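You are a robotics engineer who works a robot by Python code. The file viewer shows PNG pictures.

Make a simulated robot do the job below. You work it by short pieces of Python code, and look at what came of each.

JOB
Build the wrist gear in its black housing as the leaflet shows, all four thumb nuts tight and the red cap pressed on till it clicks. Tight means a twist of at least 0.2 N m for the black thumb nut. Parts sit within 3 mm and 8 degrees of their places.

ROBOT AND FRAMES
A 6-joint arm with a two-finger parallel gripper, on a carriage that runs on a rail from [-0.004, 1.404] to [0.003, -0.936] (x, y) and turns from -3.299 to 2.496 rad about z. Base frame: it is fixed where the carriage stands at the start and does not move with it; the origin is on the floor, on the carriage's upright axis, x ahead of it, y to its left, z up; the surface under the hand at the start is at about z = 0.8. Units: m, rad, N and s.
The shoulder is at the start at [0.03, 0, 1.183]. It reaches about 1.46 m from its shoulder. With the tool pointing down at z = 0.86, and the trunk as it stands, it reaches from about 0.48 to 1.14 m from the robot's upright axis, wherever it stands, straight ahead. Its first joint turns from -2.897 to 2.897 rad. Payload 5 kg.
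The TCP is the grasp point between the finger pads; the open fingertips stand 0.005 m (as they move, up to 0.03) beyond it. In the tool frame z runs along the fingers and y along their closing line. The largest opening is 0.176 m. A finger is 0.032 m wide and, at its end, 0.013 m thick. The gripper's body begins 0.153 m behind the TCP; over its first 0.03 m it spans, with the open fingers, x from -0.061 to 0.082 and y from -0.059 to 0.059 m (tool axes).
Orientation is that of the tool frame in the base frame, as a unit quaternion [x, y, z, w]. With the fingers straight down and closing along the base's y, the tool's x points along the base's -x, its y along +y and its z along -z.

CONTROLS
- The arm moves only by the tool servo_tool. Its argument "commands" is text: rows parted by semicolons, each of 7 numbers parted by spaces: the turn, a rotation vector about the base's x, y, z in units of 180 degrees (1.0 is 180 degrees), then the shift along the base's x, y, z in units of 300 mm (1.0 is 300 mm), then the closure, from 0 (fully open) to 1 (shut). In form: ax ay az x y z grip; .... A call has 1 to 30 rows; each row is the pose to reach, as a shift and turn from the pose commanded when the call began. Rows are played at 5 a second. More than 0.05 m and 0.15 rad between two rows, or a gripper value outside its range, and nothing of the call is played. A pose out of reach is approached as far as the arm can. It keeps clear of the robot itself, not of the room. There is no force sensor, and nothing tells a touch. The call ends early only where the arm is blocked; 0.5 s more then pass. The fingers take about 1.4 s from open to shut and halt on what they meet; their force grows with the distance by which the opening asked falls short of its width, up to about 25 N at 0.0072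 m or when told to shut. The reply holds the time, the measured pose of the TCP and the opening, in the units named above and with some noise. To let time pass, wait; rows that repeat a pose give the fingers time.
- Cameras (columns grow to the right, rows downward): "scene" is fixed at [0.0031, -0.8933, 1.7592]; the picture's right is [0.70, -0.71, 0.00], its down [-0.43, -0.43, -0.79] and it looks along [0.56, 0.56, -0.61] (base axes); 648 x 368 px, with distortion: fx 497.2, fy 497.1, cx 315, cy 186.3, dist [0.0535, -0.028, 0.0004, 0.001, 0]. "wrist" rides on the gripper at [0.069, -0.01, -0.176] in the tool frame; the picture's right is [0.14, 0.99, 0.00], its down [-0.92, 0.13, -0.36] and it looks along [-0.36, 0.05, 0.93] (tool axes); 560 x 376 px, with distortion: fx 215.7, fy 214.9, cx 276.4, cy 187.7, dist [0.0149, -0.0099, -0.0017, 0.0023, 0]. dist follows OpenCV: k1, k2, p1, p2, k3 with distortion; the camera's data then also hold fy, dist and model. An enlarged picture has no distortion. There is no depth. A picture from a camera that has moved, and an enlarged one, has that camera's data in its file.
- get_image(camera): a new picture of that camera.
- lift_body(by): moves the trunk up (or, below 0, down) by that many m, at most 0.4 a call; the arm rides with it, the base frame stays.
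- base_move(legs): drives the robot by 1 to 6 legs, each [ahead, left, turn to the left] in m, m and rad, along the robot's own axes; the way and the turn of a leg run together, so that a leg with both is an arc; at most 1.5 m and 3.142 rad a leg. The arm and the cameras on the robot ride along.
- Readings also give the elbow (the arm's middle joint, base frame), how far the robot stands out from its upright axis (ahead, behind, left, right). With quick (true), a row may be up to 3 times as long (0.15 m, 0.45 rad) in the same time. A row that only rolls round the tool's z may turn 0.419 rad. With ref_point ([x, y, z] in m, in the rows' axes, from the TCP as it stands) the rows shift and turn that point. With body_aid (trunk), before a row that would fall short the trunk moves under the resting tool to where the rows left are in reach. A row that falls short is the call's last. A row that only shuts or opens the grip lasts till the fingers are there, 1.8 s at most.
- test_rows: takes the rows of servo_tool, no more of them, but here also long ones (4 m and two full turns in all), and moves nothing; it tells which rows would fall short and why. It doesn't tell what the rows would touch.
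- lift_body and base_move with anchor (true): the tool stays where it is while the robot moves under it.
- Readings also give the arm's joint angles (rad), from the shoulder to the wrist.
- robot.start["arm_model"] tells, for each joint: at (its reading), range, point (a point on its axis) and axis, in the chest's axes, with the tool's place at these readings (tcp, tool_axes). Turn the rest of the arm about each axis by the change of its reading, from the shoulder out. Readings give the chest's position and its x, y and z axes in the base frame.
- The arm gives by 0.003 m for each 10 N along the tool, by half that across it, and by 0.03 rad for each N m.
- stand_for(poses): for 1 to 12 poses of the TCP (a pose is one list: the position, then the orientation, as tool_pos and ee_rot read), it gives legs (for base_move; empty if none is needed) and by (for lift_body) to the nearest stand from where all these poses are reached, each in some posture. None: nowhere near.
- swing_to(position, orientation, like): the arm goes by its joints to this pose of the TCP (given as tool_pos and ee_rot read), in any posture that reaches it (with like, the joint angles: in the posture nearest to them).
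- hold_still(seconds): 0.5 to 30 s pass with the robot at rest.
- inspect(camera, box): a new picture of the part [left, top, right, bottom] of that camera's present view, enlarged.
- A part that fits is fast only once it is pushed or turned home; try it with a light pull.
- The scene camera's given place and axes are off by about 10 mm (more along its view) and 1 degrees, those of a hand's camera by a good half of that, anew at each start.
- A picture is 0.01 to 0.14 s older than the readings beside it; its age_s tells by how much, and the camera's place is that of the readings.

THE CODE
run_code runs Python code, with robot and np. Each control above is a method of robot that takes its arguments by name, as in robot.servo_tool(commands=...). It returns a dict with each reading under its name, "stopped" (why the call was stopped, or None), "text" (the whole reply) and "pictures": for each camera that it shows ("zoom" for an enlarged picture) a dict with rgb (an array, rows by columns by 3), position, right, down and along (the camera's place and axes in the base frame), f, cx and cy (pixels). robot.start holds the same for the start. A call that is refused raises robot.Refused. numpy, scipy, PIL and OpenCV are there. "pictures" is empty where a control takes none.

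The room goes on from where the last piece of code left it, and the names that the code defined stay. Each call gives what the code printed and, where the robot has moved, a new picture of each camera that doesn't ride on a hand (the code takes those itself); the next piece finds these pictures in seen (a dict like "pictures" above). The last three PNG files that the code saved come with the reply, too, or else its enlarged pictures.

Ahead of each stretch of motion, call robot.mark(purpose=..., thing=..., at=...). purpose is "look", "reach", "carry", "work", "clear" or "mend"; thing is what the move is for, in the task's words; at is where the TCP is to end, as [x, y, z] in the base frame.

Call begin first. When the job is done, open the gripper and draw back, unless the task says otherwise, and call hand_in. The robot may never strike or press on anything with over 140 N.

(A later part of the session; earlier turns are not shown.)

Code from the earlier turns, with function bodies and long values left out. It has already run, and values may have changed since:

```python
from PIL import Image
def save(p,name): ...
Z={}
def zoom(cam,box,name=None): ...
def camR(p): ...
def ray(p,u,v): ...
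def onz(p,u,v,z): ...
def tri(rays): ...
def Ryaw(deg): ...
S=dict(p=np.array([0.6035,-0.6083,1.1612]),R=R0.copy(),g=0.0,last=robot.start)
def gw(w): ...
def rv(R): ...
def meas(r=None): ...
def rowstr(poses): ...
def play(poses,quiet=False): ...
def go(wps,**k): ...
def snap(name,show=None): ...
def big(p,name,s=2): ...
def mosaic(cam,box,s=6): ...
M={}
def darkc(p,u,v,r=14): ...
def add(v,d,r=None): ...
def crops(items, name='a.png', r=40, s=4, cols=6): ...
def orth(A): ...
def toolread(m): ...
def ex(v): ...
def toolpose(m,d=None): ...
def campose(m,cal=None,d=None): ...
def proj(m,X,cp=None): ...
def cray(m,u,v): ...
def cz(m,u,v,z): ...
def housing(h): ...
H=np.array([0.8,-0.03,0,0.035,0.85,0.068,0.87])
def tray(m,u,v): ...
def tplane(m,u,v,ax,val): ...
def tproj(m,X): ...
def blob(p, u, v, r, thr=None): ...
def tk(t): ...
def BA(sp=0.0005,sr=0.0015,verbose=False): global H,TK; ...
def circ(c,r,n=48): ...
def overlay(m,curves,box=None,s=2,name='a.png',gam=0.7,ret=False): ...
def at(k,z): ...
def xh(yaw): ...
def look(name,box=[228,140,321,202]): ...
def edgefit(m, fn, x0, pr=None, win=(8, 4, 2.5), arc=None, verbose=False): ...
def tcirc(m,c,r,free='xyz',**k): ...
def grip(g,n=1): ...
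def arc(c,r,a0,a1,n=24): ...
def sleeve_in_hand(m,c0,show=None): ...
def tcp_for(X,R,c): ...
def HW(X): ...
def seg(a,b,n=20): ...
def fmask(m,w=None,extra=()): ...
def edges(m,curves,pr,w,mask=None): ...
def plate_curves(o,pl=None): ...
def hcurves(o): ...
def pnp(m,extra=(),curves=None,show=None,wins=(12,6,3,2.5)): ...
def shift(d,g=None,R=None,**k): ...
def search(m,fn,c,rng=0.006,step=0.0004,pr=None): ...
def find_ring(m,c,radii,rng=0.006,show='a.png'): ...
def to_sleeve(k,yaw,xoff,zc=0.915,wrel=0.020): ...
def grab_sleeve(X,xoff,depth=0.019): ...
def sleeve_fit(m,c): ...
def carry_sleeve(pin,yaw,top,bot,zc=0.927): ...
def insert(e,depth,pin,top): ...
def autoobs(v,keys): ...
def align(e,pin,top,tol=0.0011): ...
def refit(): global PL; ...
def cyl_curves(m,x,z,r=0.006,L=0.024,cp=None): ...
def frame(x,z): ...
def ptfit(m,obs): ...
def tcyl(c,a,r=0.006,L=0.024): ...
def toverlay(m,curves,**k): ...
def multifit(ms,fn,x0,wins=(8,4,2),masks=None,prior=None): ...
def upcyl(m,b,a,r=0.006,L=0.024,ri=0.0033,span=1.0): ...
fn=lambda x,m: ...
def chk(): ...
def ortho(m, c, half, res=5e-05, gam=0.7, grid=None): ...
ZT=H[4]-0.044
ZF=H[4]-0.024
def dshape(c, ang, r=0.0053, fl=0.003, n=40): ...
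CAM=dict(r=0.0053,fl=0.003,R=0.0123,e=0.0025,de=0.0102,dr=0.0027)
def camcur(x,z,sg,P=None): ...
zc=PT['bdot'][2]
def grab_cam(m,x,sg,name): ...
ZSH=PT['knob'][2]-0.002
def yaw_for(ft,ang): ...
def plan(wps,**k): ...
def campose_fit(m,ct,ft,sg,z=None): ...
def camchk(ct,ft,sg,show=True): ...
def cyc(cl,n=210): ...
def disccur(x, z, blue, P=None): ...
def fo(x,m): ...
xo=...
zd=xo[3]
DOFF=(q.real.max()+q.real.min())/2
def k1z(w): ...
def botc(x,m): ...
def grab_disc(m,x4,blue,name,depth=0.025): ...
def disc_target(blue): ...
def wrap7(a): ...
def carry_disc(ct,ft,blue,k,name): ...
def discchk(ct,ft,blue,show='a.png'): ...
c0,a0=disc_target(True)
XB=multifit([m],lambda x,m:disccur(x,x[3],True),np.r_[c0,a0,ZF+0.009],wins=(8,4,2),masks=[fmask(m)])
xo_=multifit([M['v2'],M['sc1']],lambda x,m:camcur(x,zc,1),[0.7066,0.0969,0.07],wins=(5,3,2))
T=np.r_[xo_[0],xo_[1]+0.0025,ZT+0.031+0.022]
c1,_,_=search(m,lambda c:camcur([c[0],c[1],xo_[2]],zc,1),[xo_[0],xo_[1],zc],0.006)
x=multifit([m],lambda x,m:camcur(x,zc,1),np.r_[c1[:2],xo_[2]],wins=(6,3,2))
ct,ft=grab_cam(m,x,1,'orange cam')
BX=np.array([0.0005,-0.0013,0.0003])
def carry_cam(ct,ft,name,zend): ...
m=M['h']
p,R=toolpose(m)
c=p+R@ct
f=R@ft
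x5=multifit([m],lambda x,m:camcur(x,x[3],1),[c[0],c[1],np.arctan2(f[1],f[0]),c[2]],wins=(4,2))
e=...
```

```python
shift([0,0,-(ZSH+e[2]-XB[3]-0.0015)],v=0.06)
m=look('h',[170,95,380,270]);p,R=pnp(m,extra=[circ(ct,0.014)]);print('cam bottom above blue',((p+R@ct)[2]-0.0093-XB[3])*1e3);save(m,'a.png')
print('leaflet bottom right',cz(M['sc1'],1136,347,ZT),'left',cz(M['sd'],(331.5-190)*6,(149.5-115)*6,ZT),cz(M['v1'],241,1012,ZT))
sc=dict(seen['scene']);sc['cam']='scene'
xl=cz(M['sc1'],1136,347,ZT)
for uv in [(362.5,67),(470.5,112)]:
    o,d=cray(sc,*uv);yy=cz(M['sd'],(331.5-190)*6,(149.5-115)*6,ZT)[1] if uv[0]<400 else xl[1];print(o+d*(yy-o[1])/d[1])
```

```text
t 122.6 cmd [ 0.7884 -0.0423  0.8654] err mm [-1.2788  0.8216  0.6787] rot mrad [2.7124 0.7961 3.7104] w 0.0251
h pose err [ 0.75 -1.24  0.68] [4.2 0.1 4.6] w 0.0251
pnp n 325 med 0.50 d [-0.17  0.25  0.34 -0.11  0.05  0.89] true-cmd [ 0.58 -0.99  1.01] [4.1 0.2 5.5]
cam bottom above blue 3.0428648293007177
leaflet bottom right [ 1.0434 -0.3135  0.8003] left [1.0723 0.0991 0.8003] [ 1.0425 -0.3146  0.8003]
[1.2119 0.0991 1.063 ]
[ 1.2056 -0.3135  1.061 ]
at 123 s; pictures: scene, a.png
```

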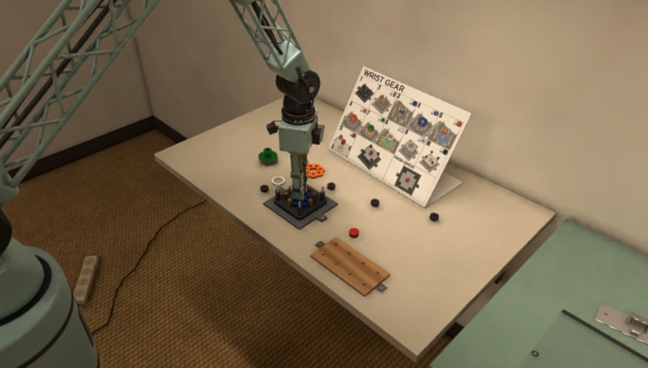

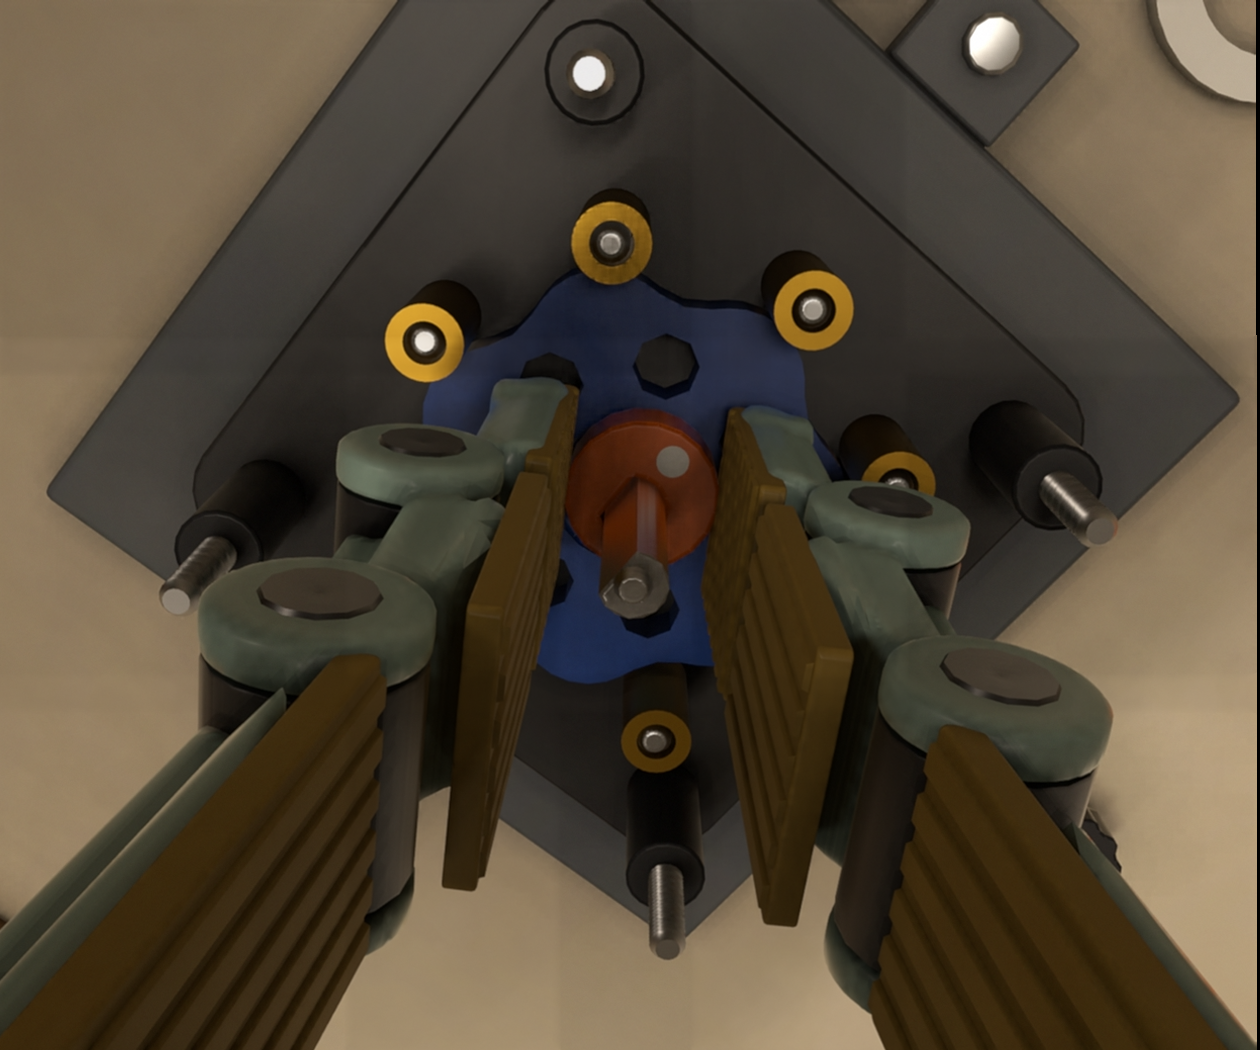

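```python
robot.mark(purpose='clear',thing='orange cam',at=[S['p'][0],S['p'][1],0.92])
play([(S['p'],S['R'],gw(0.029))],quiet=True)
av=xo[2]+3*2*np.pi/7;yw=np.degrees(av)-180-90;T=np.r_[xo[:2]+DOFF*np.array([np.cos(av),np.sin(av)]),zd+0.029+0.018];print(yw,T)
robot.mark(purpose='reach',thing='orange disc',at=(T-[0,0,0.023]).tolist())
go([([S['p'][0],S['p'][1],0.932],None,None),([T[0],T[1],0.925],Ryaw(yw),gw(0.089)),(T,None,None)],v=0.2,rad=0.022)
m=look('gd',[175,115,380,225]);c1,sc_,md=search(m,lambda c:disccur([c[0],c[1],av],zd,False),np.r_[xo[:2],zd],0.006)
x4=multifit([m],lambda x,m:disccur(x,x[3],False),np.r_[c1[:2],av,zd],wins=(6,3,2),masks=[fmask(m)]);print(x4,np.degrees(x4[2]),sc_/md)
overlay(m,disccur(x4,x4[3],False),None,1.0,'c.png')
M['s']=mosaic('scene',[248,168,356,229]);big(M['s'],'b.png')
if np.linalg.norm(x4[:2]-xo[:2])<0.004 and sc_/md>1.5: ct,ft=grab_disc(m,x4,False,'orange disc',0.0255)
```

```text
-71.10003210444486 [0.9339 0.0476 0.8573]
t 125.9 cmd [0.9339 0.0476 0.8573] err mm [-0.3269 -0.2301 -2.178 ] rot mrad [0.     0.     1.1281] w 0.0888
gd pose err [ 0.01 -0.53 -0.25] [-2.1  1.   4.1] w 0.0888
multifit n 378 med 0.50
[0.9325 0.048  3.4733 0.8102] 199.00440760886514 3.5588199684610573
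t 127.1 cmd [0.9338 0.049  0.8359] err mm [-1.0567  0.3562 -1.0073] rot mrad [0.     0.     1.1281] w 0.0837
g pose err [-0.2  -1.78 -1.54] [-1.9  2.5  5.4] w 0.0837
multifit n 374 med 0.50
disc in hand [ 0.24 -0.95 25.57] [ 0.0024 -1.      0.003 ]
t 128.5 cmd [0.9338 0.049  0.8359] err mm [-1.0567  0.2562 -1.0073] rot mrad [0.     0.     1.1281] w 0.0728
g pose err [-0.19 -1.8  -1.53] [-2.   2.4  5.4] w 0.0728
multifit n 325 med 0.51
disc in hand [ 0.29 -1.24 25.6 ] [ 0.0031 -1.      0.003 ]
at 129 s; pictures: scene, c.png, b.png, a.png
```

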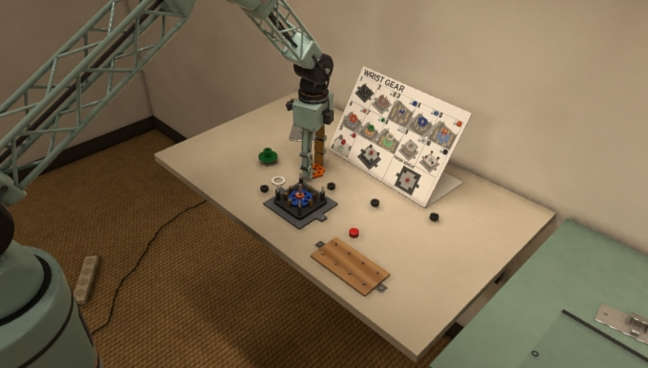

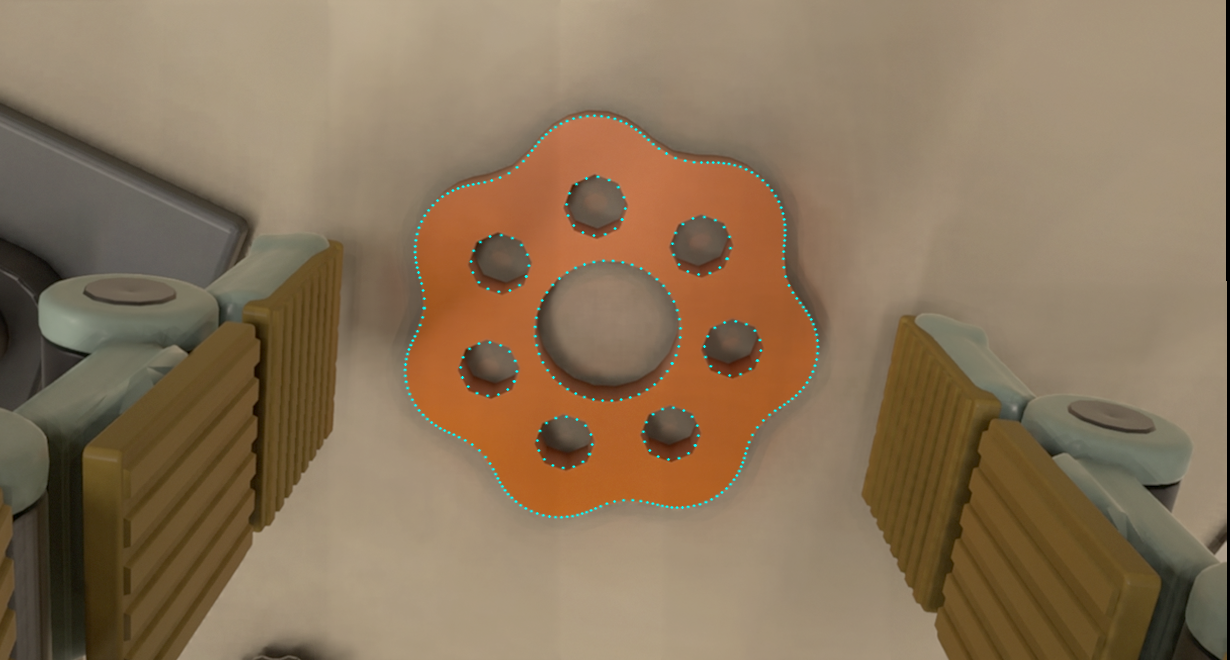

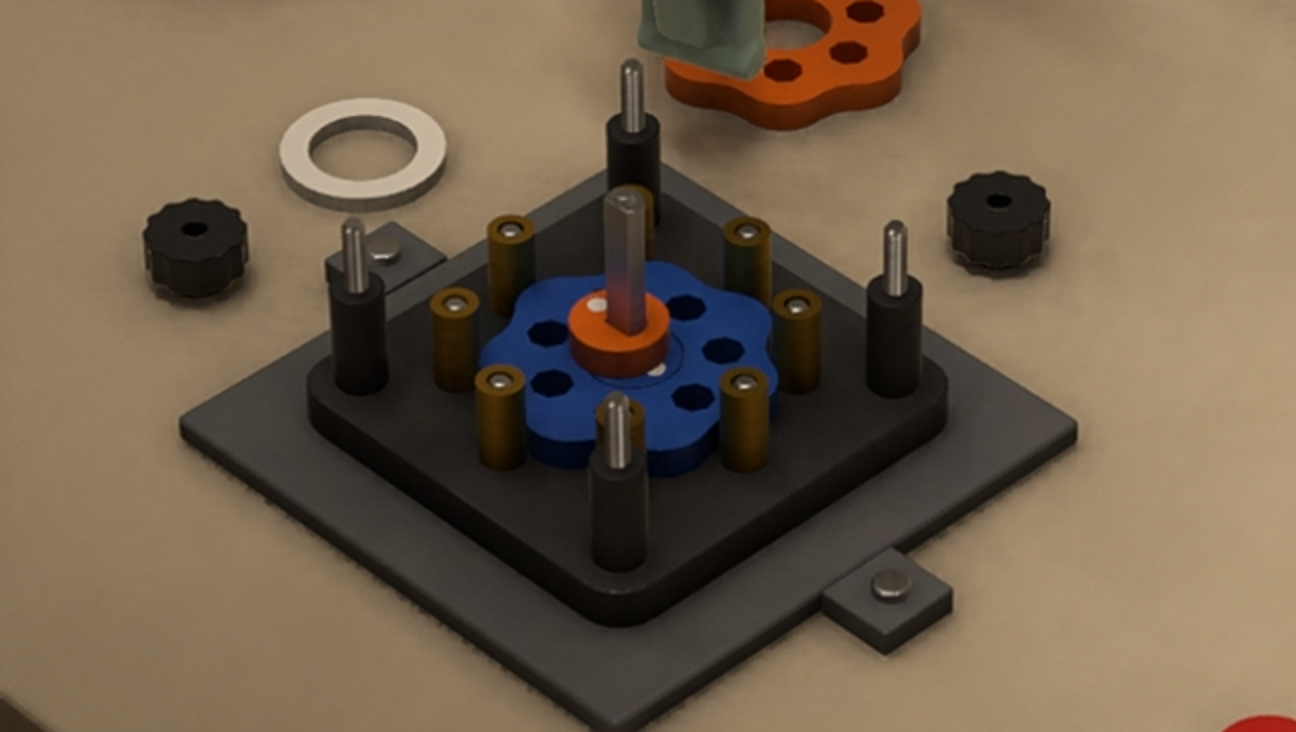

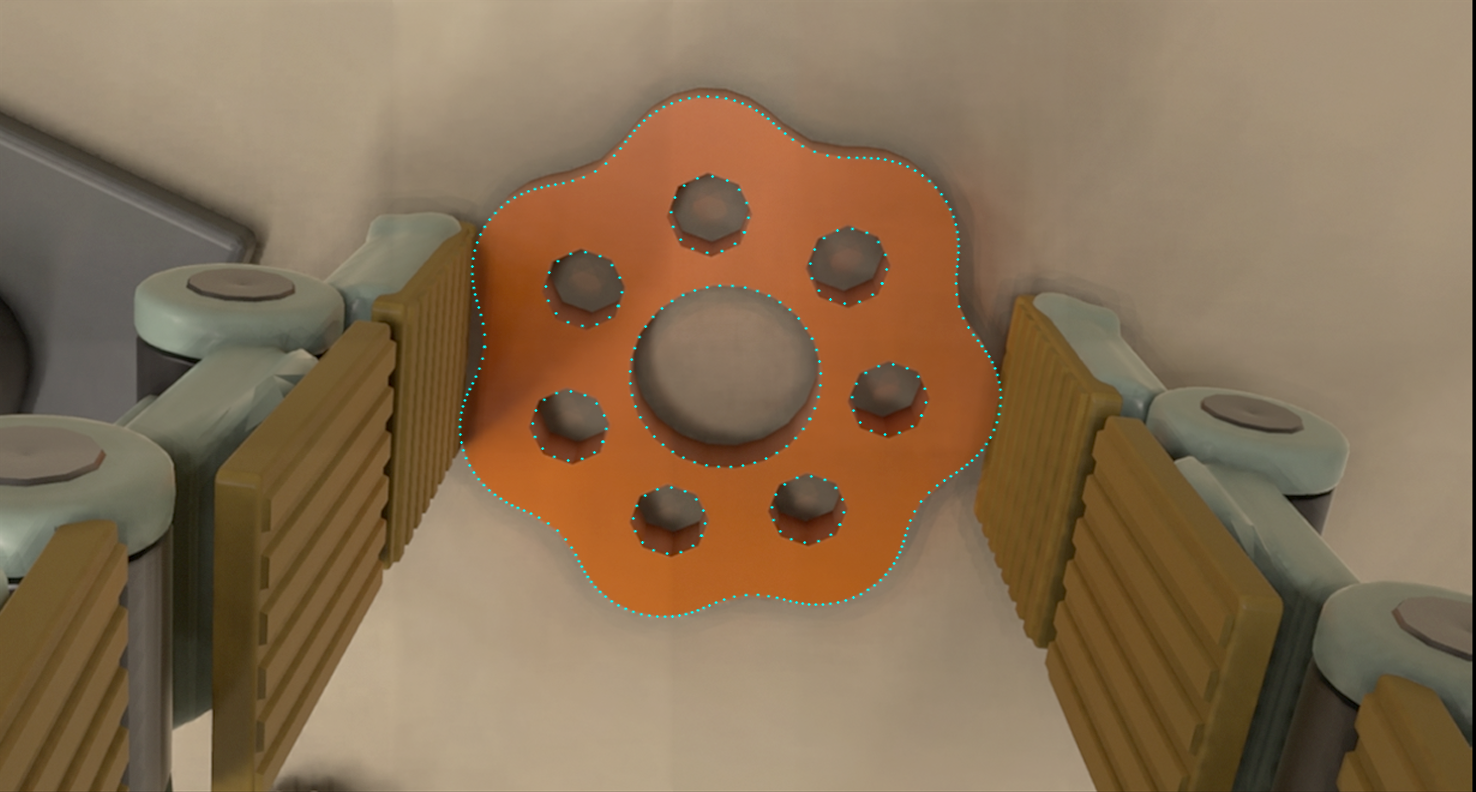

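```python
xc=multifit([M['s']],lambda x,m:[arc([x[0],x[1],x[2]],0.0125,90,200),arc([x[0],x[1],x[2]],0.0125,250,370)],[H[0],H[1]+0.0025,ZF+0.019],wins=(3,2),prior=lambda x:[(x[2]-ZF-0.019)/0.0002]);print('cam',(xc[:2]-disc_target(False)[0])*1e3,xc[2:]-ZF)
def carry_disc(ct,ft,blue,k,name,da=0):
    c,a=disc_target(blue);yw=yaw_for(ft,a+da+k*2*np.pi/7);R=Ryaw(yw);T=np.r_[c,H[4]+0.009+0.003]-R@ct-[0.0008,-0.0012,-0.0003];print(yw,T)
    robot.mark(purpose='carry',thing=name,at=(T-[0,0,0.007]).tolist())
    go([([S['p'][0],S['p'][1],0.935],None,None),([T[0],T[1],0.935],R,None),(T,None,None)],v=0.18,rad=0.02)
carry_disc(ct,ft,False,2,'orange disc',np.radians(-0.7));e=discchk(ct,ft,False)
m=M['h'];xc=multifit([m],lambda x,m:[arc([x[0],x[1],ZF+0.019],0.0125,205,255,16),arc([x[0],x[1],ZF+0.019],0.0125,315,365,16)],[H[0],H[1]+0.0025],wins=(5,3,2));print('cam',(xc[:2]-disc_target(False)[0])*1e3)
```

```text
multifit n 49 med 0.27
cam [-0.9185 -0.6727] [0.019]
-77.3657624283149 [ 0.7891 -0.0409  0.8822]
t 131.4 cmd [ 0.7891 -0.0409  0.8822] err mm [-0.2219 -0.6626  0.0586] rot mrad [ 1.2506  1.562  -0.7571] w 0.0728
h pose err [ 0.81 -1.37 -0.28] [0.1 2.1 1.9] w 0.0728
pnp n 256 med 0.27 d [ 0.28  0.1   0.08  0.62  0.24 -0.88] true-cmd [ 1.09 -1.27 -0.2 ] [0.8 2.3 1. ]
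multifit n 289 med 0.45
offset [ 0.22 -0.01  3.53] deg -0.62 tilt [-0.002  0.006] in hand [ 0.34 -1.24 25.17]
multifit n 31 med 0.21
cam [-0.2983  0.0515]
at 131 s; pictures: scene, a.png
```

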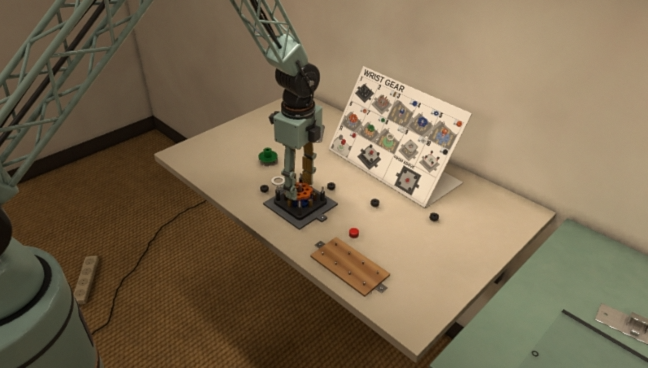

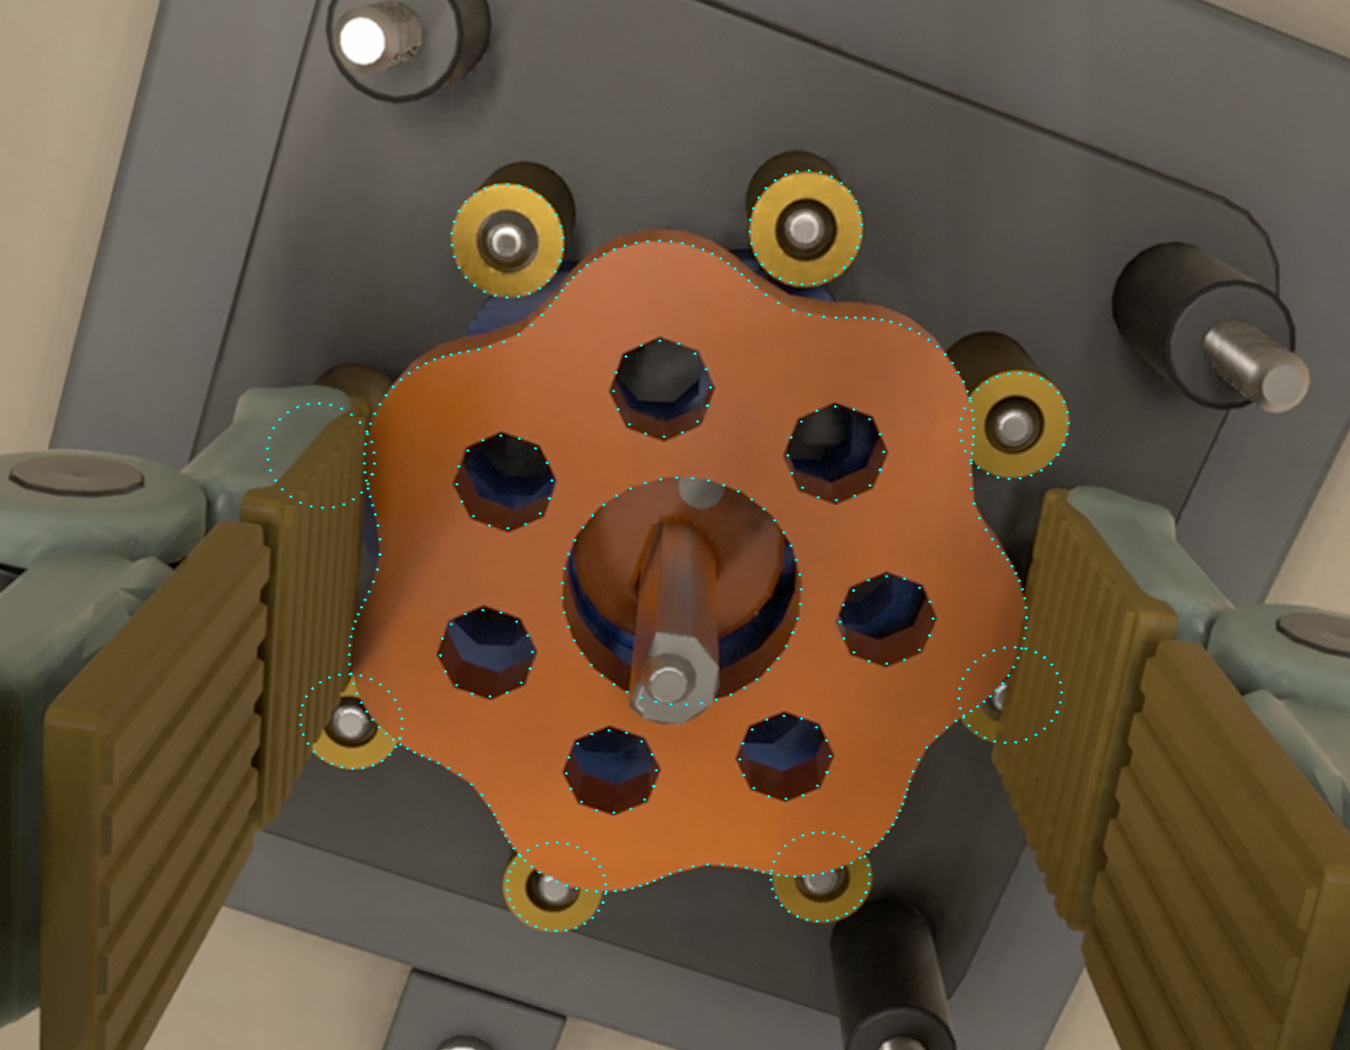

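```python
shift([-0.0004,0,-e[2]-0.0036],v=0.025);e=discchk(ct,ft,False)
```

```text
t 132.1 cmd [ 0.7887 -0.0409  0.8751] err mm [0.1781 0.7374 1.092 ] rot mrad [ 1.2506  1.562  -0.7571] w 0.0728
h pose err [-0.48 -1.47  1.49] [-1.4  1.   0.8] w 0.0728
pnp n 264 med 0.44 d [ 0.48  0.28 -0.57  1.34  0.82 -0.31] true-cmd [-0.   -1.19  0.91] [-0.1  1.8  0.5]
multifit n 290 med 0.47
offset [-1.26  0.08 -2.42] deg -0.68 tilt [-0.001  0.006] in hand [ 0.36 -1.24 25.1 ]
at 132 s; pictures: scene, a.png
```

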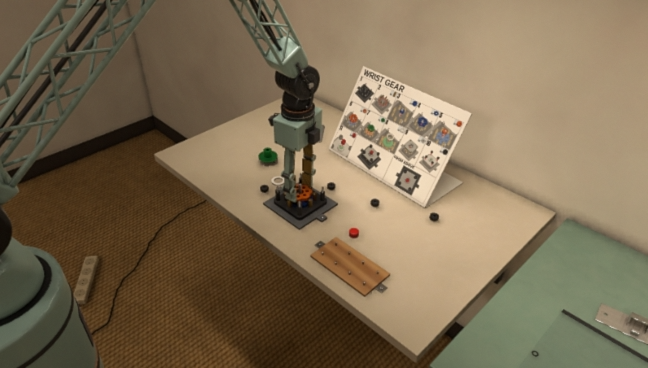

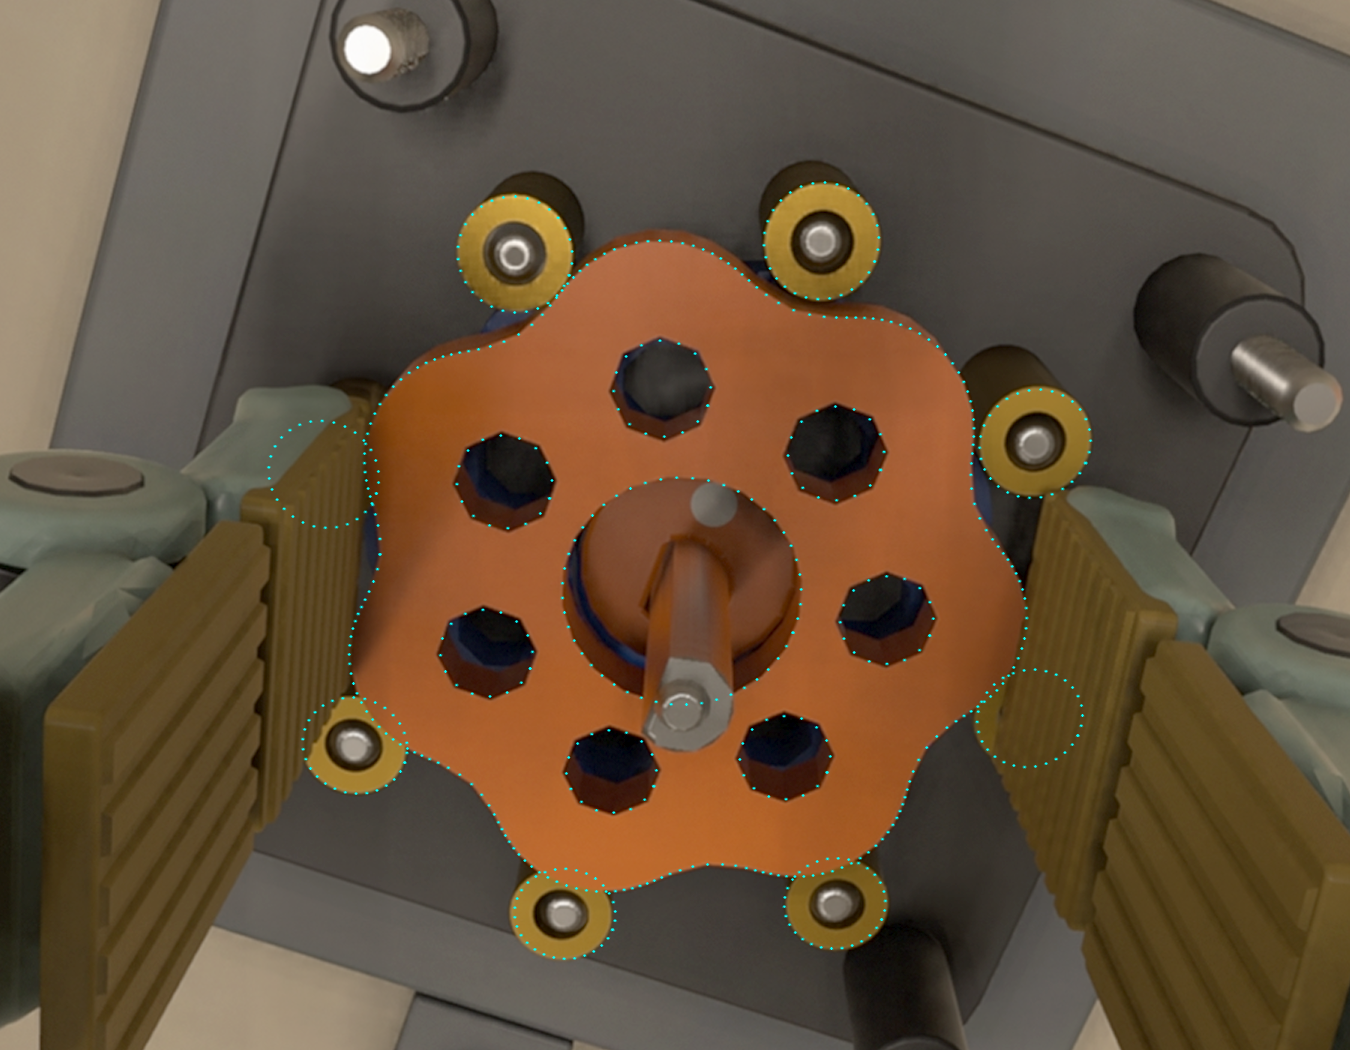

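```python
shift([0.00055,0,-0.0014],v=0.02);e=discchk(ct,ft,False,None)
if np.hypot(e[0]+0.0003,e[1])<0.00042:
    robot.mark(purpose='clear',thing='orange disc',at=S['p'].tolist())
    grip(gw(0.083))
m=look('h',[150,95,400,270]);save(m,'a.png');M['s']=mosaic('scene',[248,168,356,229]);big(M['s'],'b.png')
```

```text
t 132.5 cmd [ 0.7893 -0.0409  0.8737] err mm [-0.1719  1.3374 -0.508 ] rot mrad [ 1.2506  1.562  -0.7571] w 0.0728
h pose err [-0.08 -1.34 -0.03] [-1.3  1.4  1.2] w 0.0728
pnp n 262 med 0.32 d [ 0.11  0.82  0.21  1.26  0.5  -0.36] true-cmd [ 0.03 -0.52  0.18] [-0.1  2.   0.8]
multifit n 293 med 0.47
offset [-0.69  0.74 -4.56] deg -0.65 tilt [-0.002  0.004] in hand [ 0.36 -1.24 25.11]
h pose err [-0.08 -1.34 -0.03] [-1.3  1.4  1.2] w 0.0728
at 133 s; pictures: scene, a.png, b.png
```

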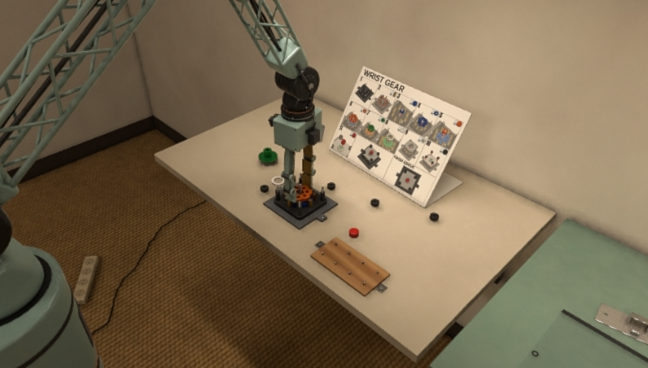

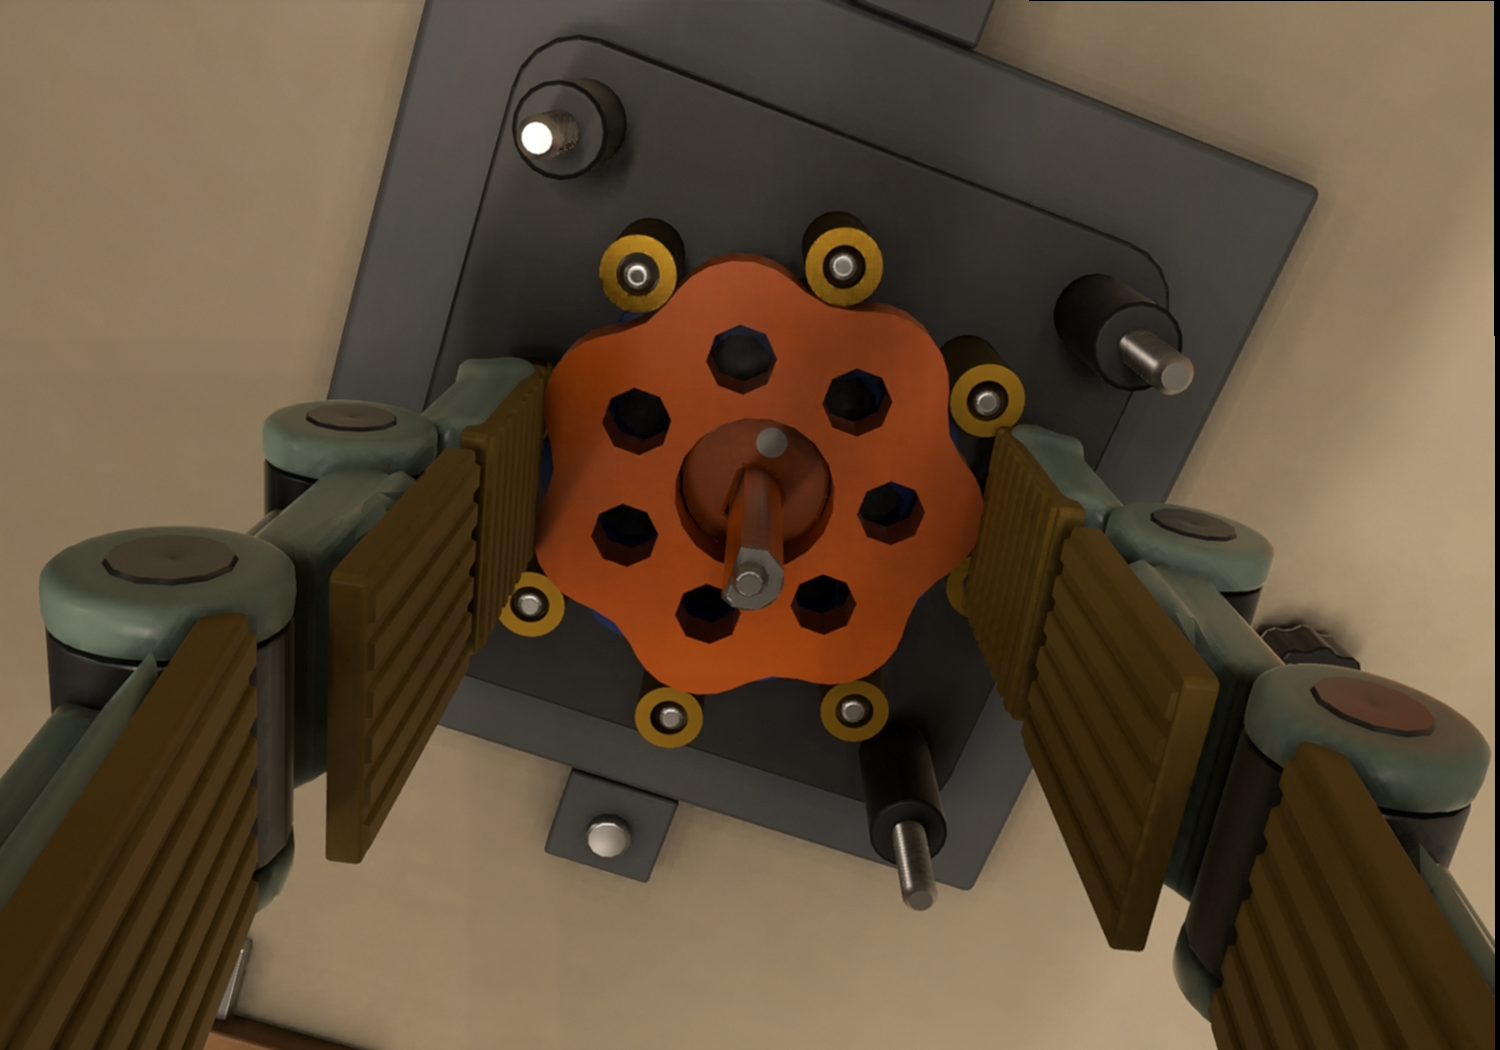

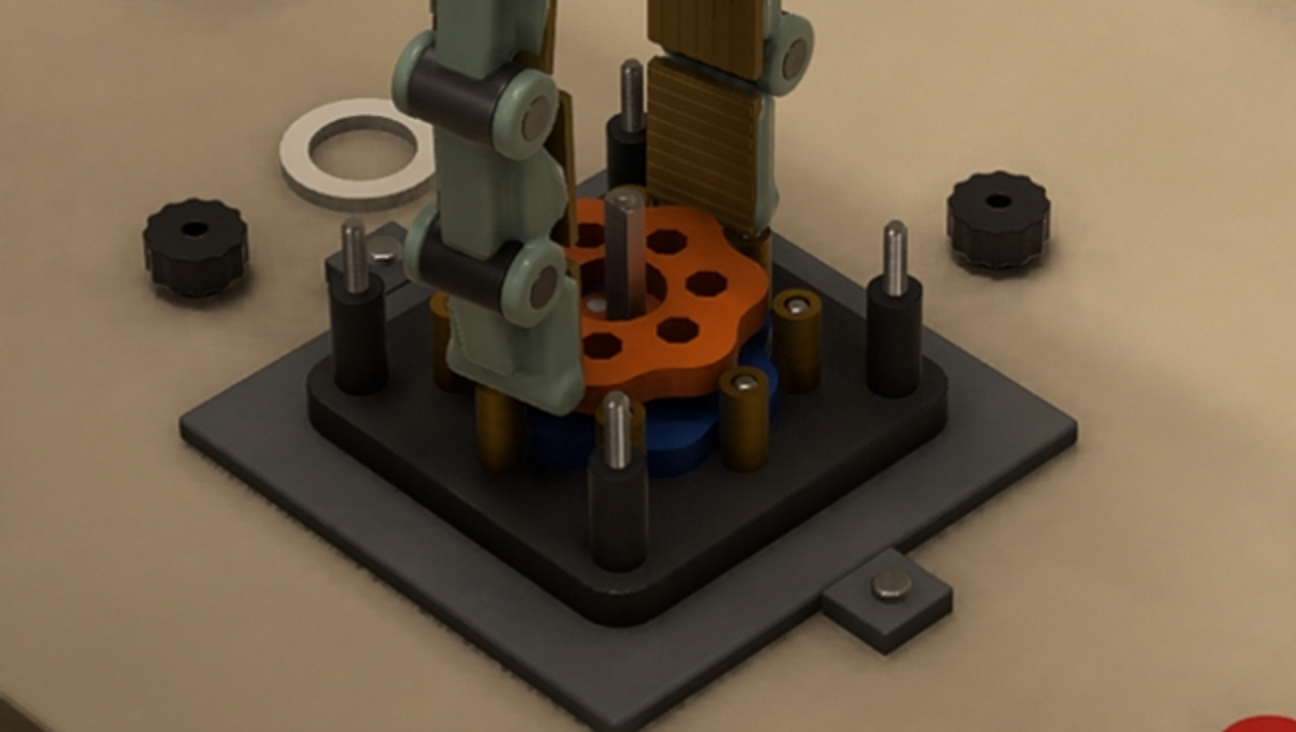

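```python
shift([0.0003,-0.0002,0],v=0.02);e=discchk(ct,ft,False,None)
if np.hypot(e[0]+0.0003,e[1])<0.00055:
    robot.mark(purpose='clear',thing='orange disc',at=S['p'].tolist())
    grip(gw(0.083))
m=look('h',[150,95,400,270]);save(m,'a.png');M['s']=mosaic('scene',[248,168,356,229]);big(M['s'],'b.png')
```

```text
t 133.0 cmd [ 0.7896 -0.0411  0.8737] err mm [-0.3719  1.0374 -0.708 ] rot mrad [ 1.2506  1.562  -0.7571] w 0.0728
h pose err [ 0.94 -2.39 -0.16] [-0.8  1.3 -0.5] w 0.0728
pnp n 263 med 0.31 d [-0.5   1.34  0.21  1.4   0.66  0.58] true-cmd [ 0.44 -1.05  0.05] [0.6 2.  0.1]
multifit n 294 med 0.47
offset [ 0.02  0.02 -4.74] deg -0.68 tilt [-0.001  0.005] in hand [ 0.35 -1.25 25.16]
t 133.8 cmd [ 0.7896 -0.0411  0.8737] err mm [-0.3719  1.0374 -0.708 ] rot mrad [ 0.      0.     -0.7571] w 0.0827
h pose err [ 0.93 -2.36 -0.12] [-1.2  0.8 -0.4] w 0.0827
at 134 s; pictures: scene, a.png, b.png
```

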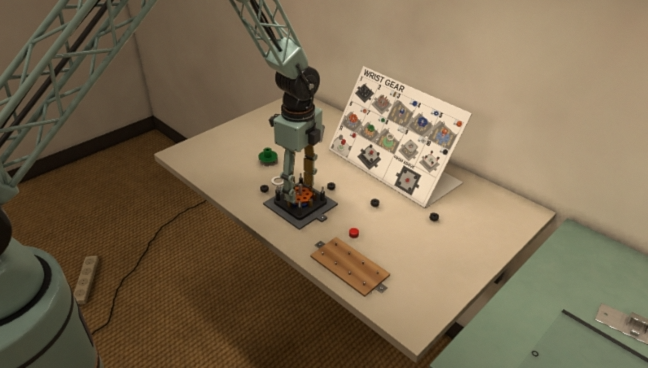

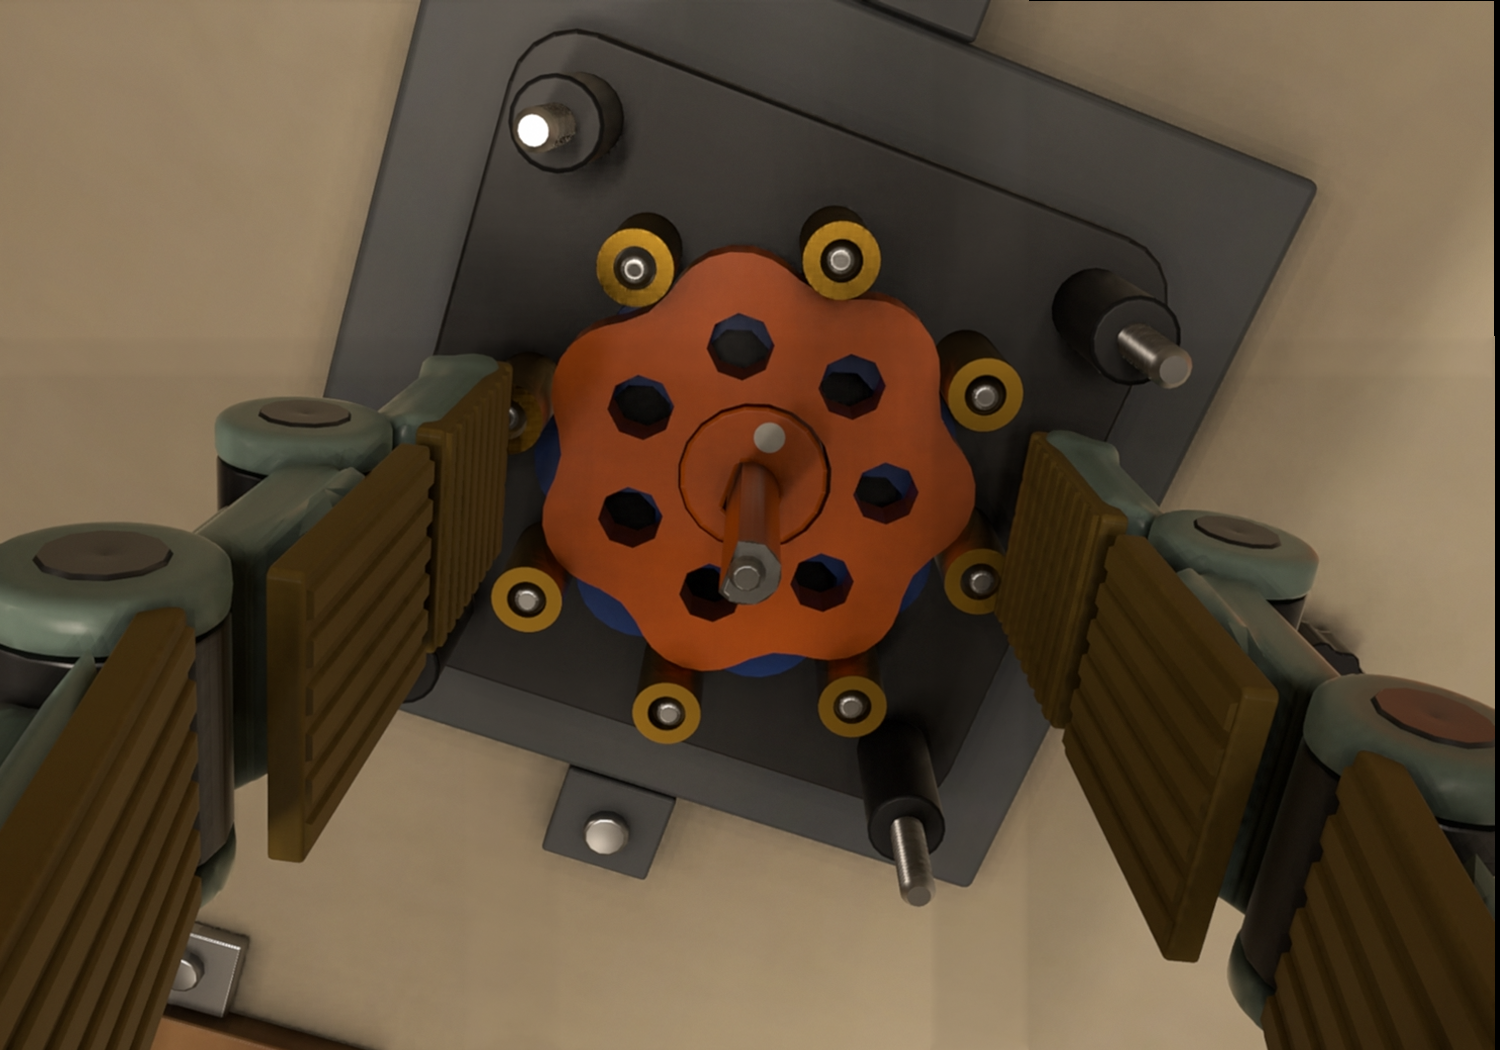

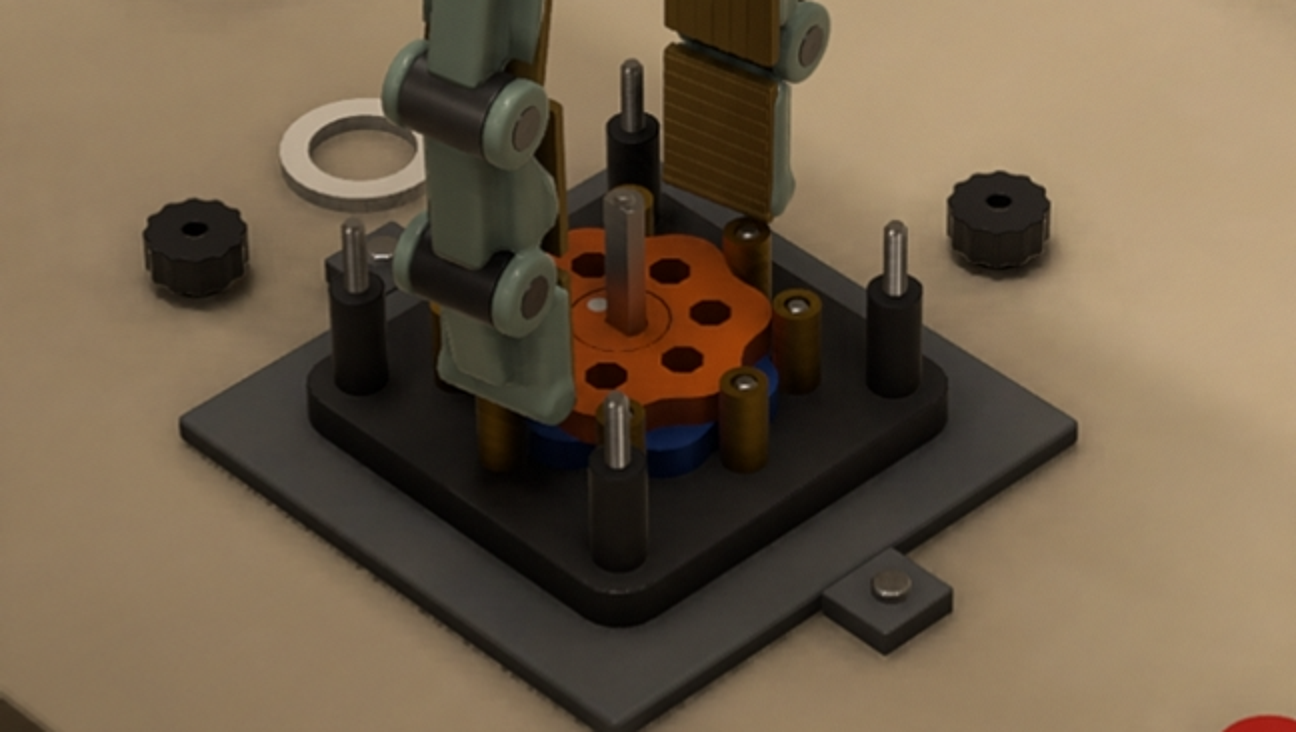

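```python
m=M['h'];pnp(m);c0,a0=disc_target(False);XO=multifit([m],lambda x,m:disccur(x,x[3],False),np.r_[c0,a0,ZF+0.0185],wins=(8,4,2),masks=[fmask(m)]);print((XO[:2]-c0)*1e3,np.degrees(XO[2]-a0),(XO[3]-ZF)*1e3);M['vo']=m
M['sg']=mosaic('scene',[215,125,323,186]);ms=M['sg']
print(tri([cray(M['v1'],1543,1178),cray(Z['l']|{'cam':'scene'},405,121)]))
a=overlay(ms,[],(240,100,400,260),6,gam=0.5,ret=True);b=overlay(M['v1'],[],(1410,1030,1600,1220),960/190,gam=0.5,ret=True)
Image.fromarray(np.hstack([a,b[:960]])).save('a.png')
```

```text
pnp n 391 med 0.50 d [-0.5   1.29  0.15  1.67  0.74  0.8 ] true-cmd [ 0.43 -1.06  0.02] [0.5 1.6 0.4]
multifit n 336 med 0.28
[-0.0734  0.0792] -0.0724356623137763 18.903259194847365
(array([0.8665, 0.1952, 0.8489]), [np.float64(0.00012642830973052204), np.float64(0.0001264283097306211)])
at 134 s; pictures: a.png
```

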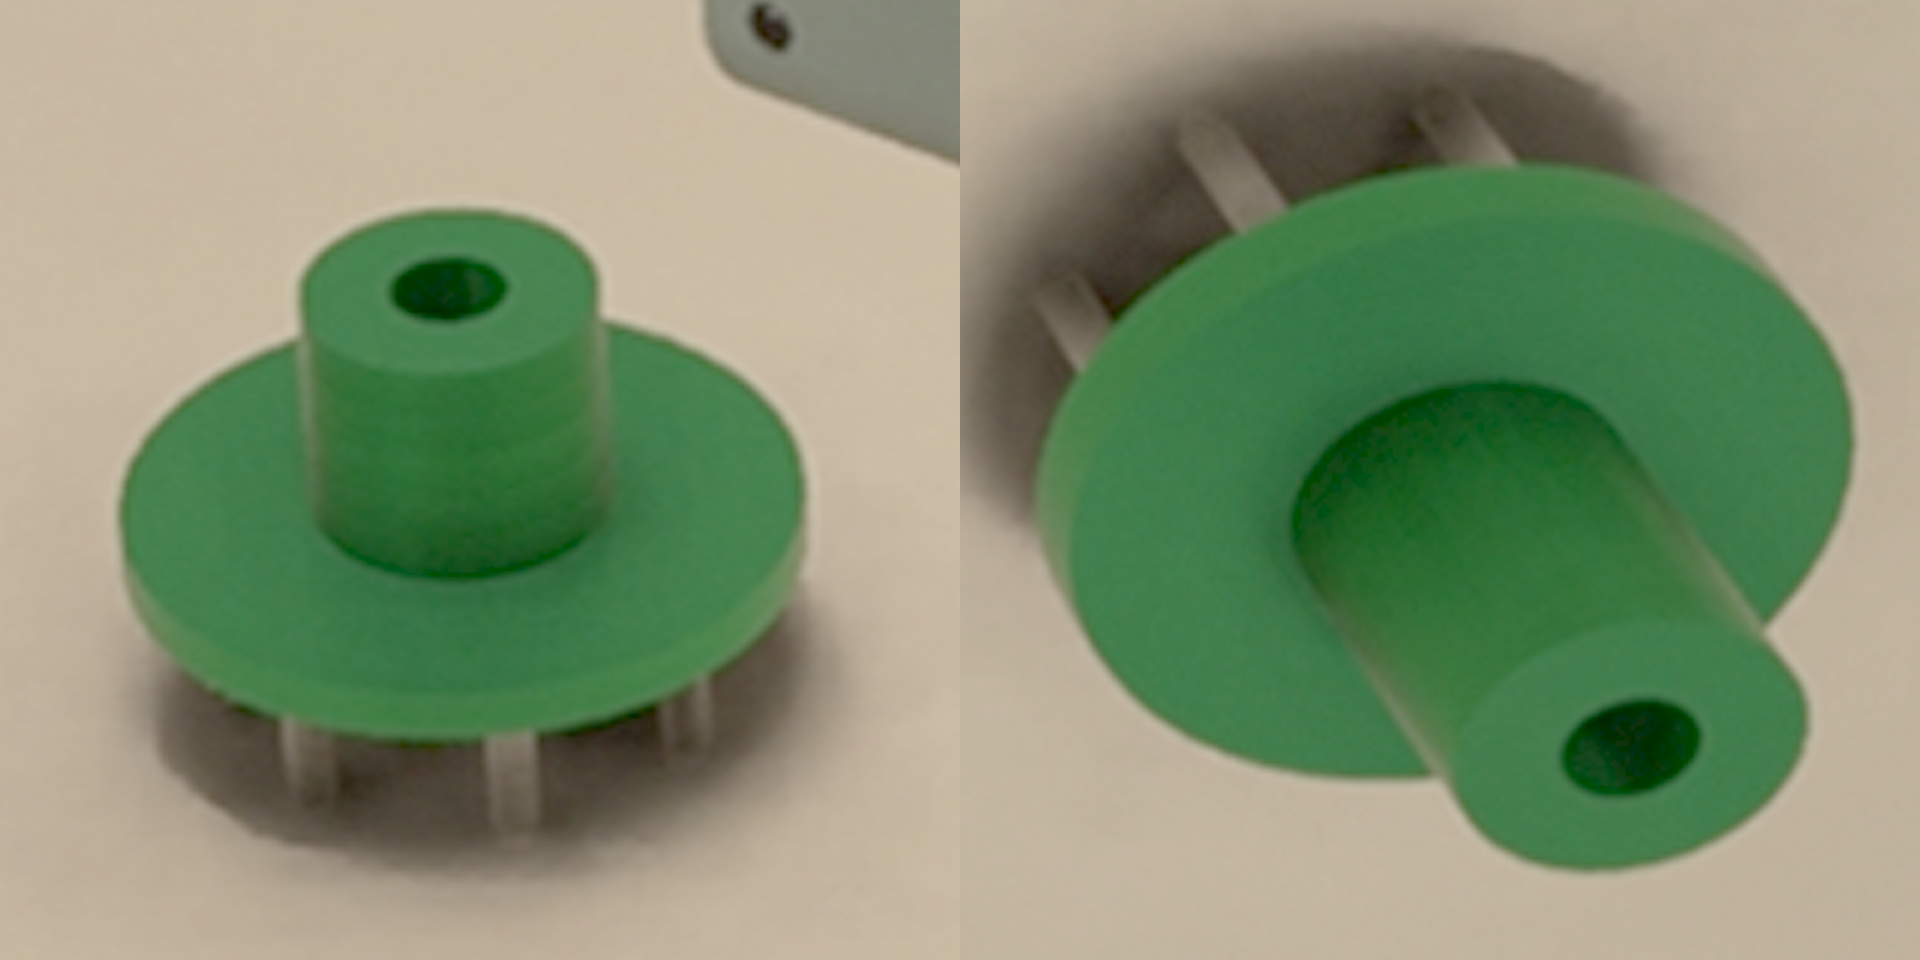

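```python
def varc(m,c,r,a0,a1,n=24):
    o=campose(m)[0];az=np.degrees(np.arctan2(o[1]-c[1],o[0]-c[0]));return arc(c,r,az+a0,az+a1,n)
def sil(m,c,r,z0,z1,n=8):
    o=campose(m)[0];v=(o-np.r_[c[:2],0])[:2];v/=np.linalg.norm(v);nn=np.array([-v[1],v[0]])
    return [seg(np.r_[c[:2]+s*r*nn,z0],np.r_[c[:2]+s*r*nn,z1],n) for s in (-1,1)]
def gfn(x,m):
    c=x[:2];zt,rh,rb,zf,rf,zb=x[2:8]
    return [circ(np.r_[c,zt],rh,48),circ(np.r_[c,zt],rb,24),varc(m,np.r_[c,zf],rf,-140,140,60),varc(m,np.r_[c,zb],rf,-70,70,30),varc(m,np.r_[c,zf],rh,-70,70,20)]
xg=multifit([ms,M['v1']],gfn,[0.8665,0.1952,0.8489,0.014,0.0055,0.824,0.032,0.8195],wins=(5,3,2));print(xg)
# pin centres from their mid-lines
def pin_angle(m,u,v,c,Rh=0.0225):
    o,d=cray(m,u,v);oo=o[:2]-c;dd=d[:2];A=dd@dd;B=2*oo@dd;C=oo@oo-Rh**2;t=(-B-np.sqrt(B*B-4*A*C))/(2*A);q=oo+t*dd;return np.degrees(np.arctan2(q[1],q[0]))%360,(o+t*d)[2]
for u,v in [(310,760),(513,780),(684,720)]: a,z=pin_angle(ms,240+u/6,100+v/6,xg[:2]);print(a,a%(360/7),z)
k=960/190
for u,v in [(1085,330),(1235,180),(1470,140)]: a,z=pin_angle(M['v1'],1410+(u-960)/k,1030+v/k,xg[:2]);print(a,a%(360/7),z)
```

```text
multifit n 356 med 0.25
[0.8689 0.1989 0.8458 0.0138 0.0053 0.8229 0.0318 0.8177]
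187.58557768311312 33.29986339739882 0.8058265943674557
239.14016050729492 33.4258747930092 0.8064838345026883
289.6555719440373 32.51271480118017 0.8048725274934089
290.32921351581683 33.18635637295968 0.8063996728152054
239.25101786633502 33.5367321520493 0.806549456599414
186.60538072798158 32.31966644226729 0.8055477321161946
at 134 s; pictures: none, as the robot has not moved
```

```python
T=np.r_[0.868,0.1975,0.8465+0.030+0.012]
robot.mark(purpose='reach',thing='green output part',at=[T[0],T[1],0.860])
go([([S['p'][0],S['p'][1],0.932],None,None),([T[0],T[1],0.93],Ryaw(-66),gw(0.046)),(T,None,None)],v=0.2,rad=0.02)
m=look('gg',[190,110,360,235]);save(m,'a.png')
M['s']=mosaic('scene',[248,168,356,229]);big(M['s'],'b.png')
```

```text
t 136.6 cmd [0.868  0.1975 0.8885] err mm [-1.8  2.   1.6] rot mrad [ 0.      0.     -5.7805] w 0.0461
gg pose err [ 0.04 -1.23  2.2 ] [-2.8  0.  -1.6] w 0.0461
at 137 s; pictures: scene, a.png, b.png
```

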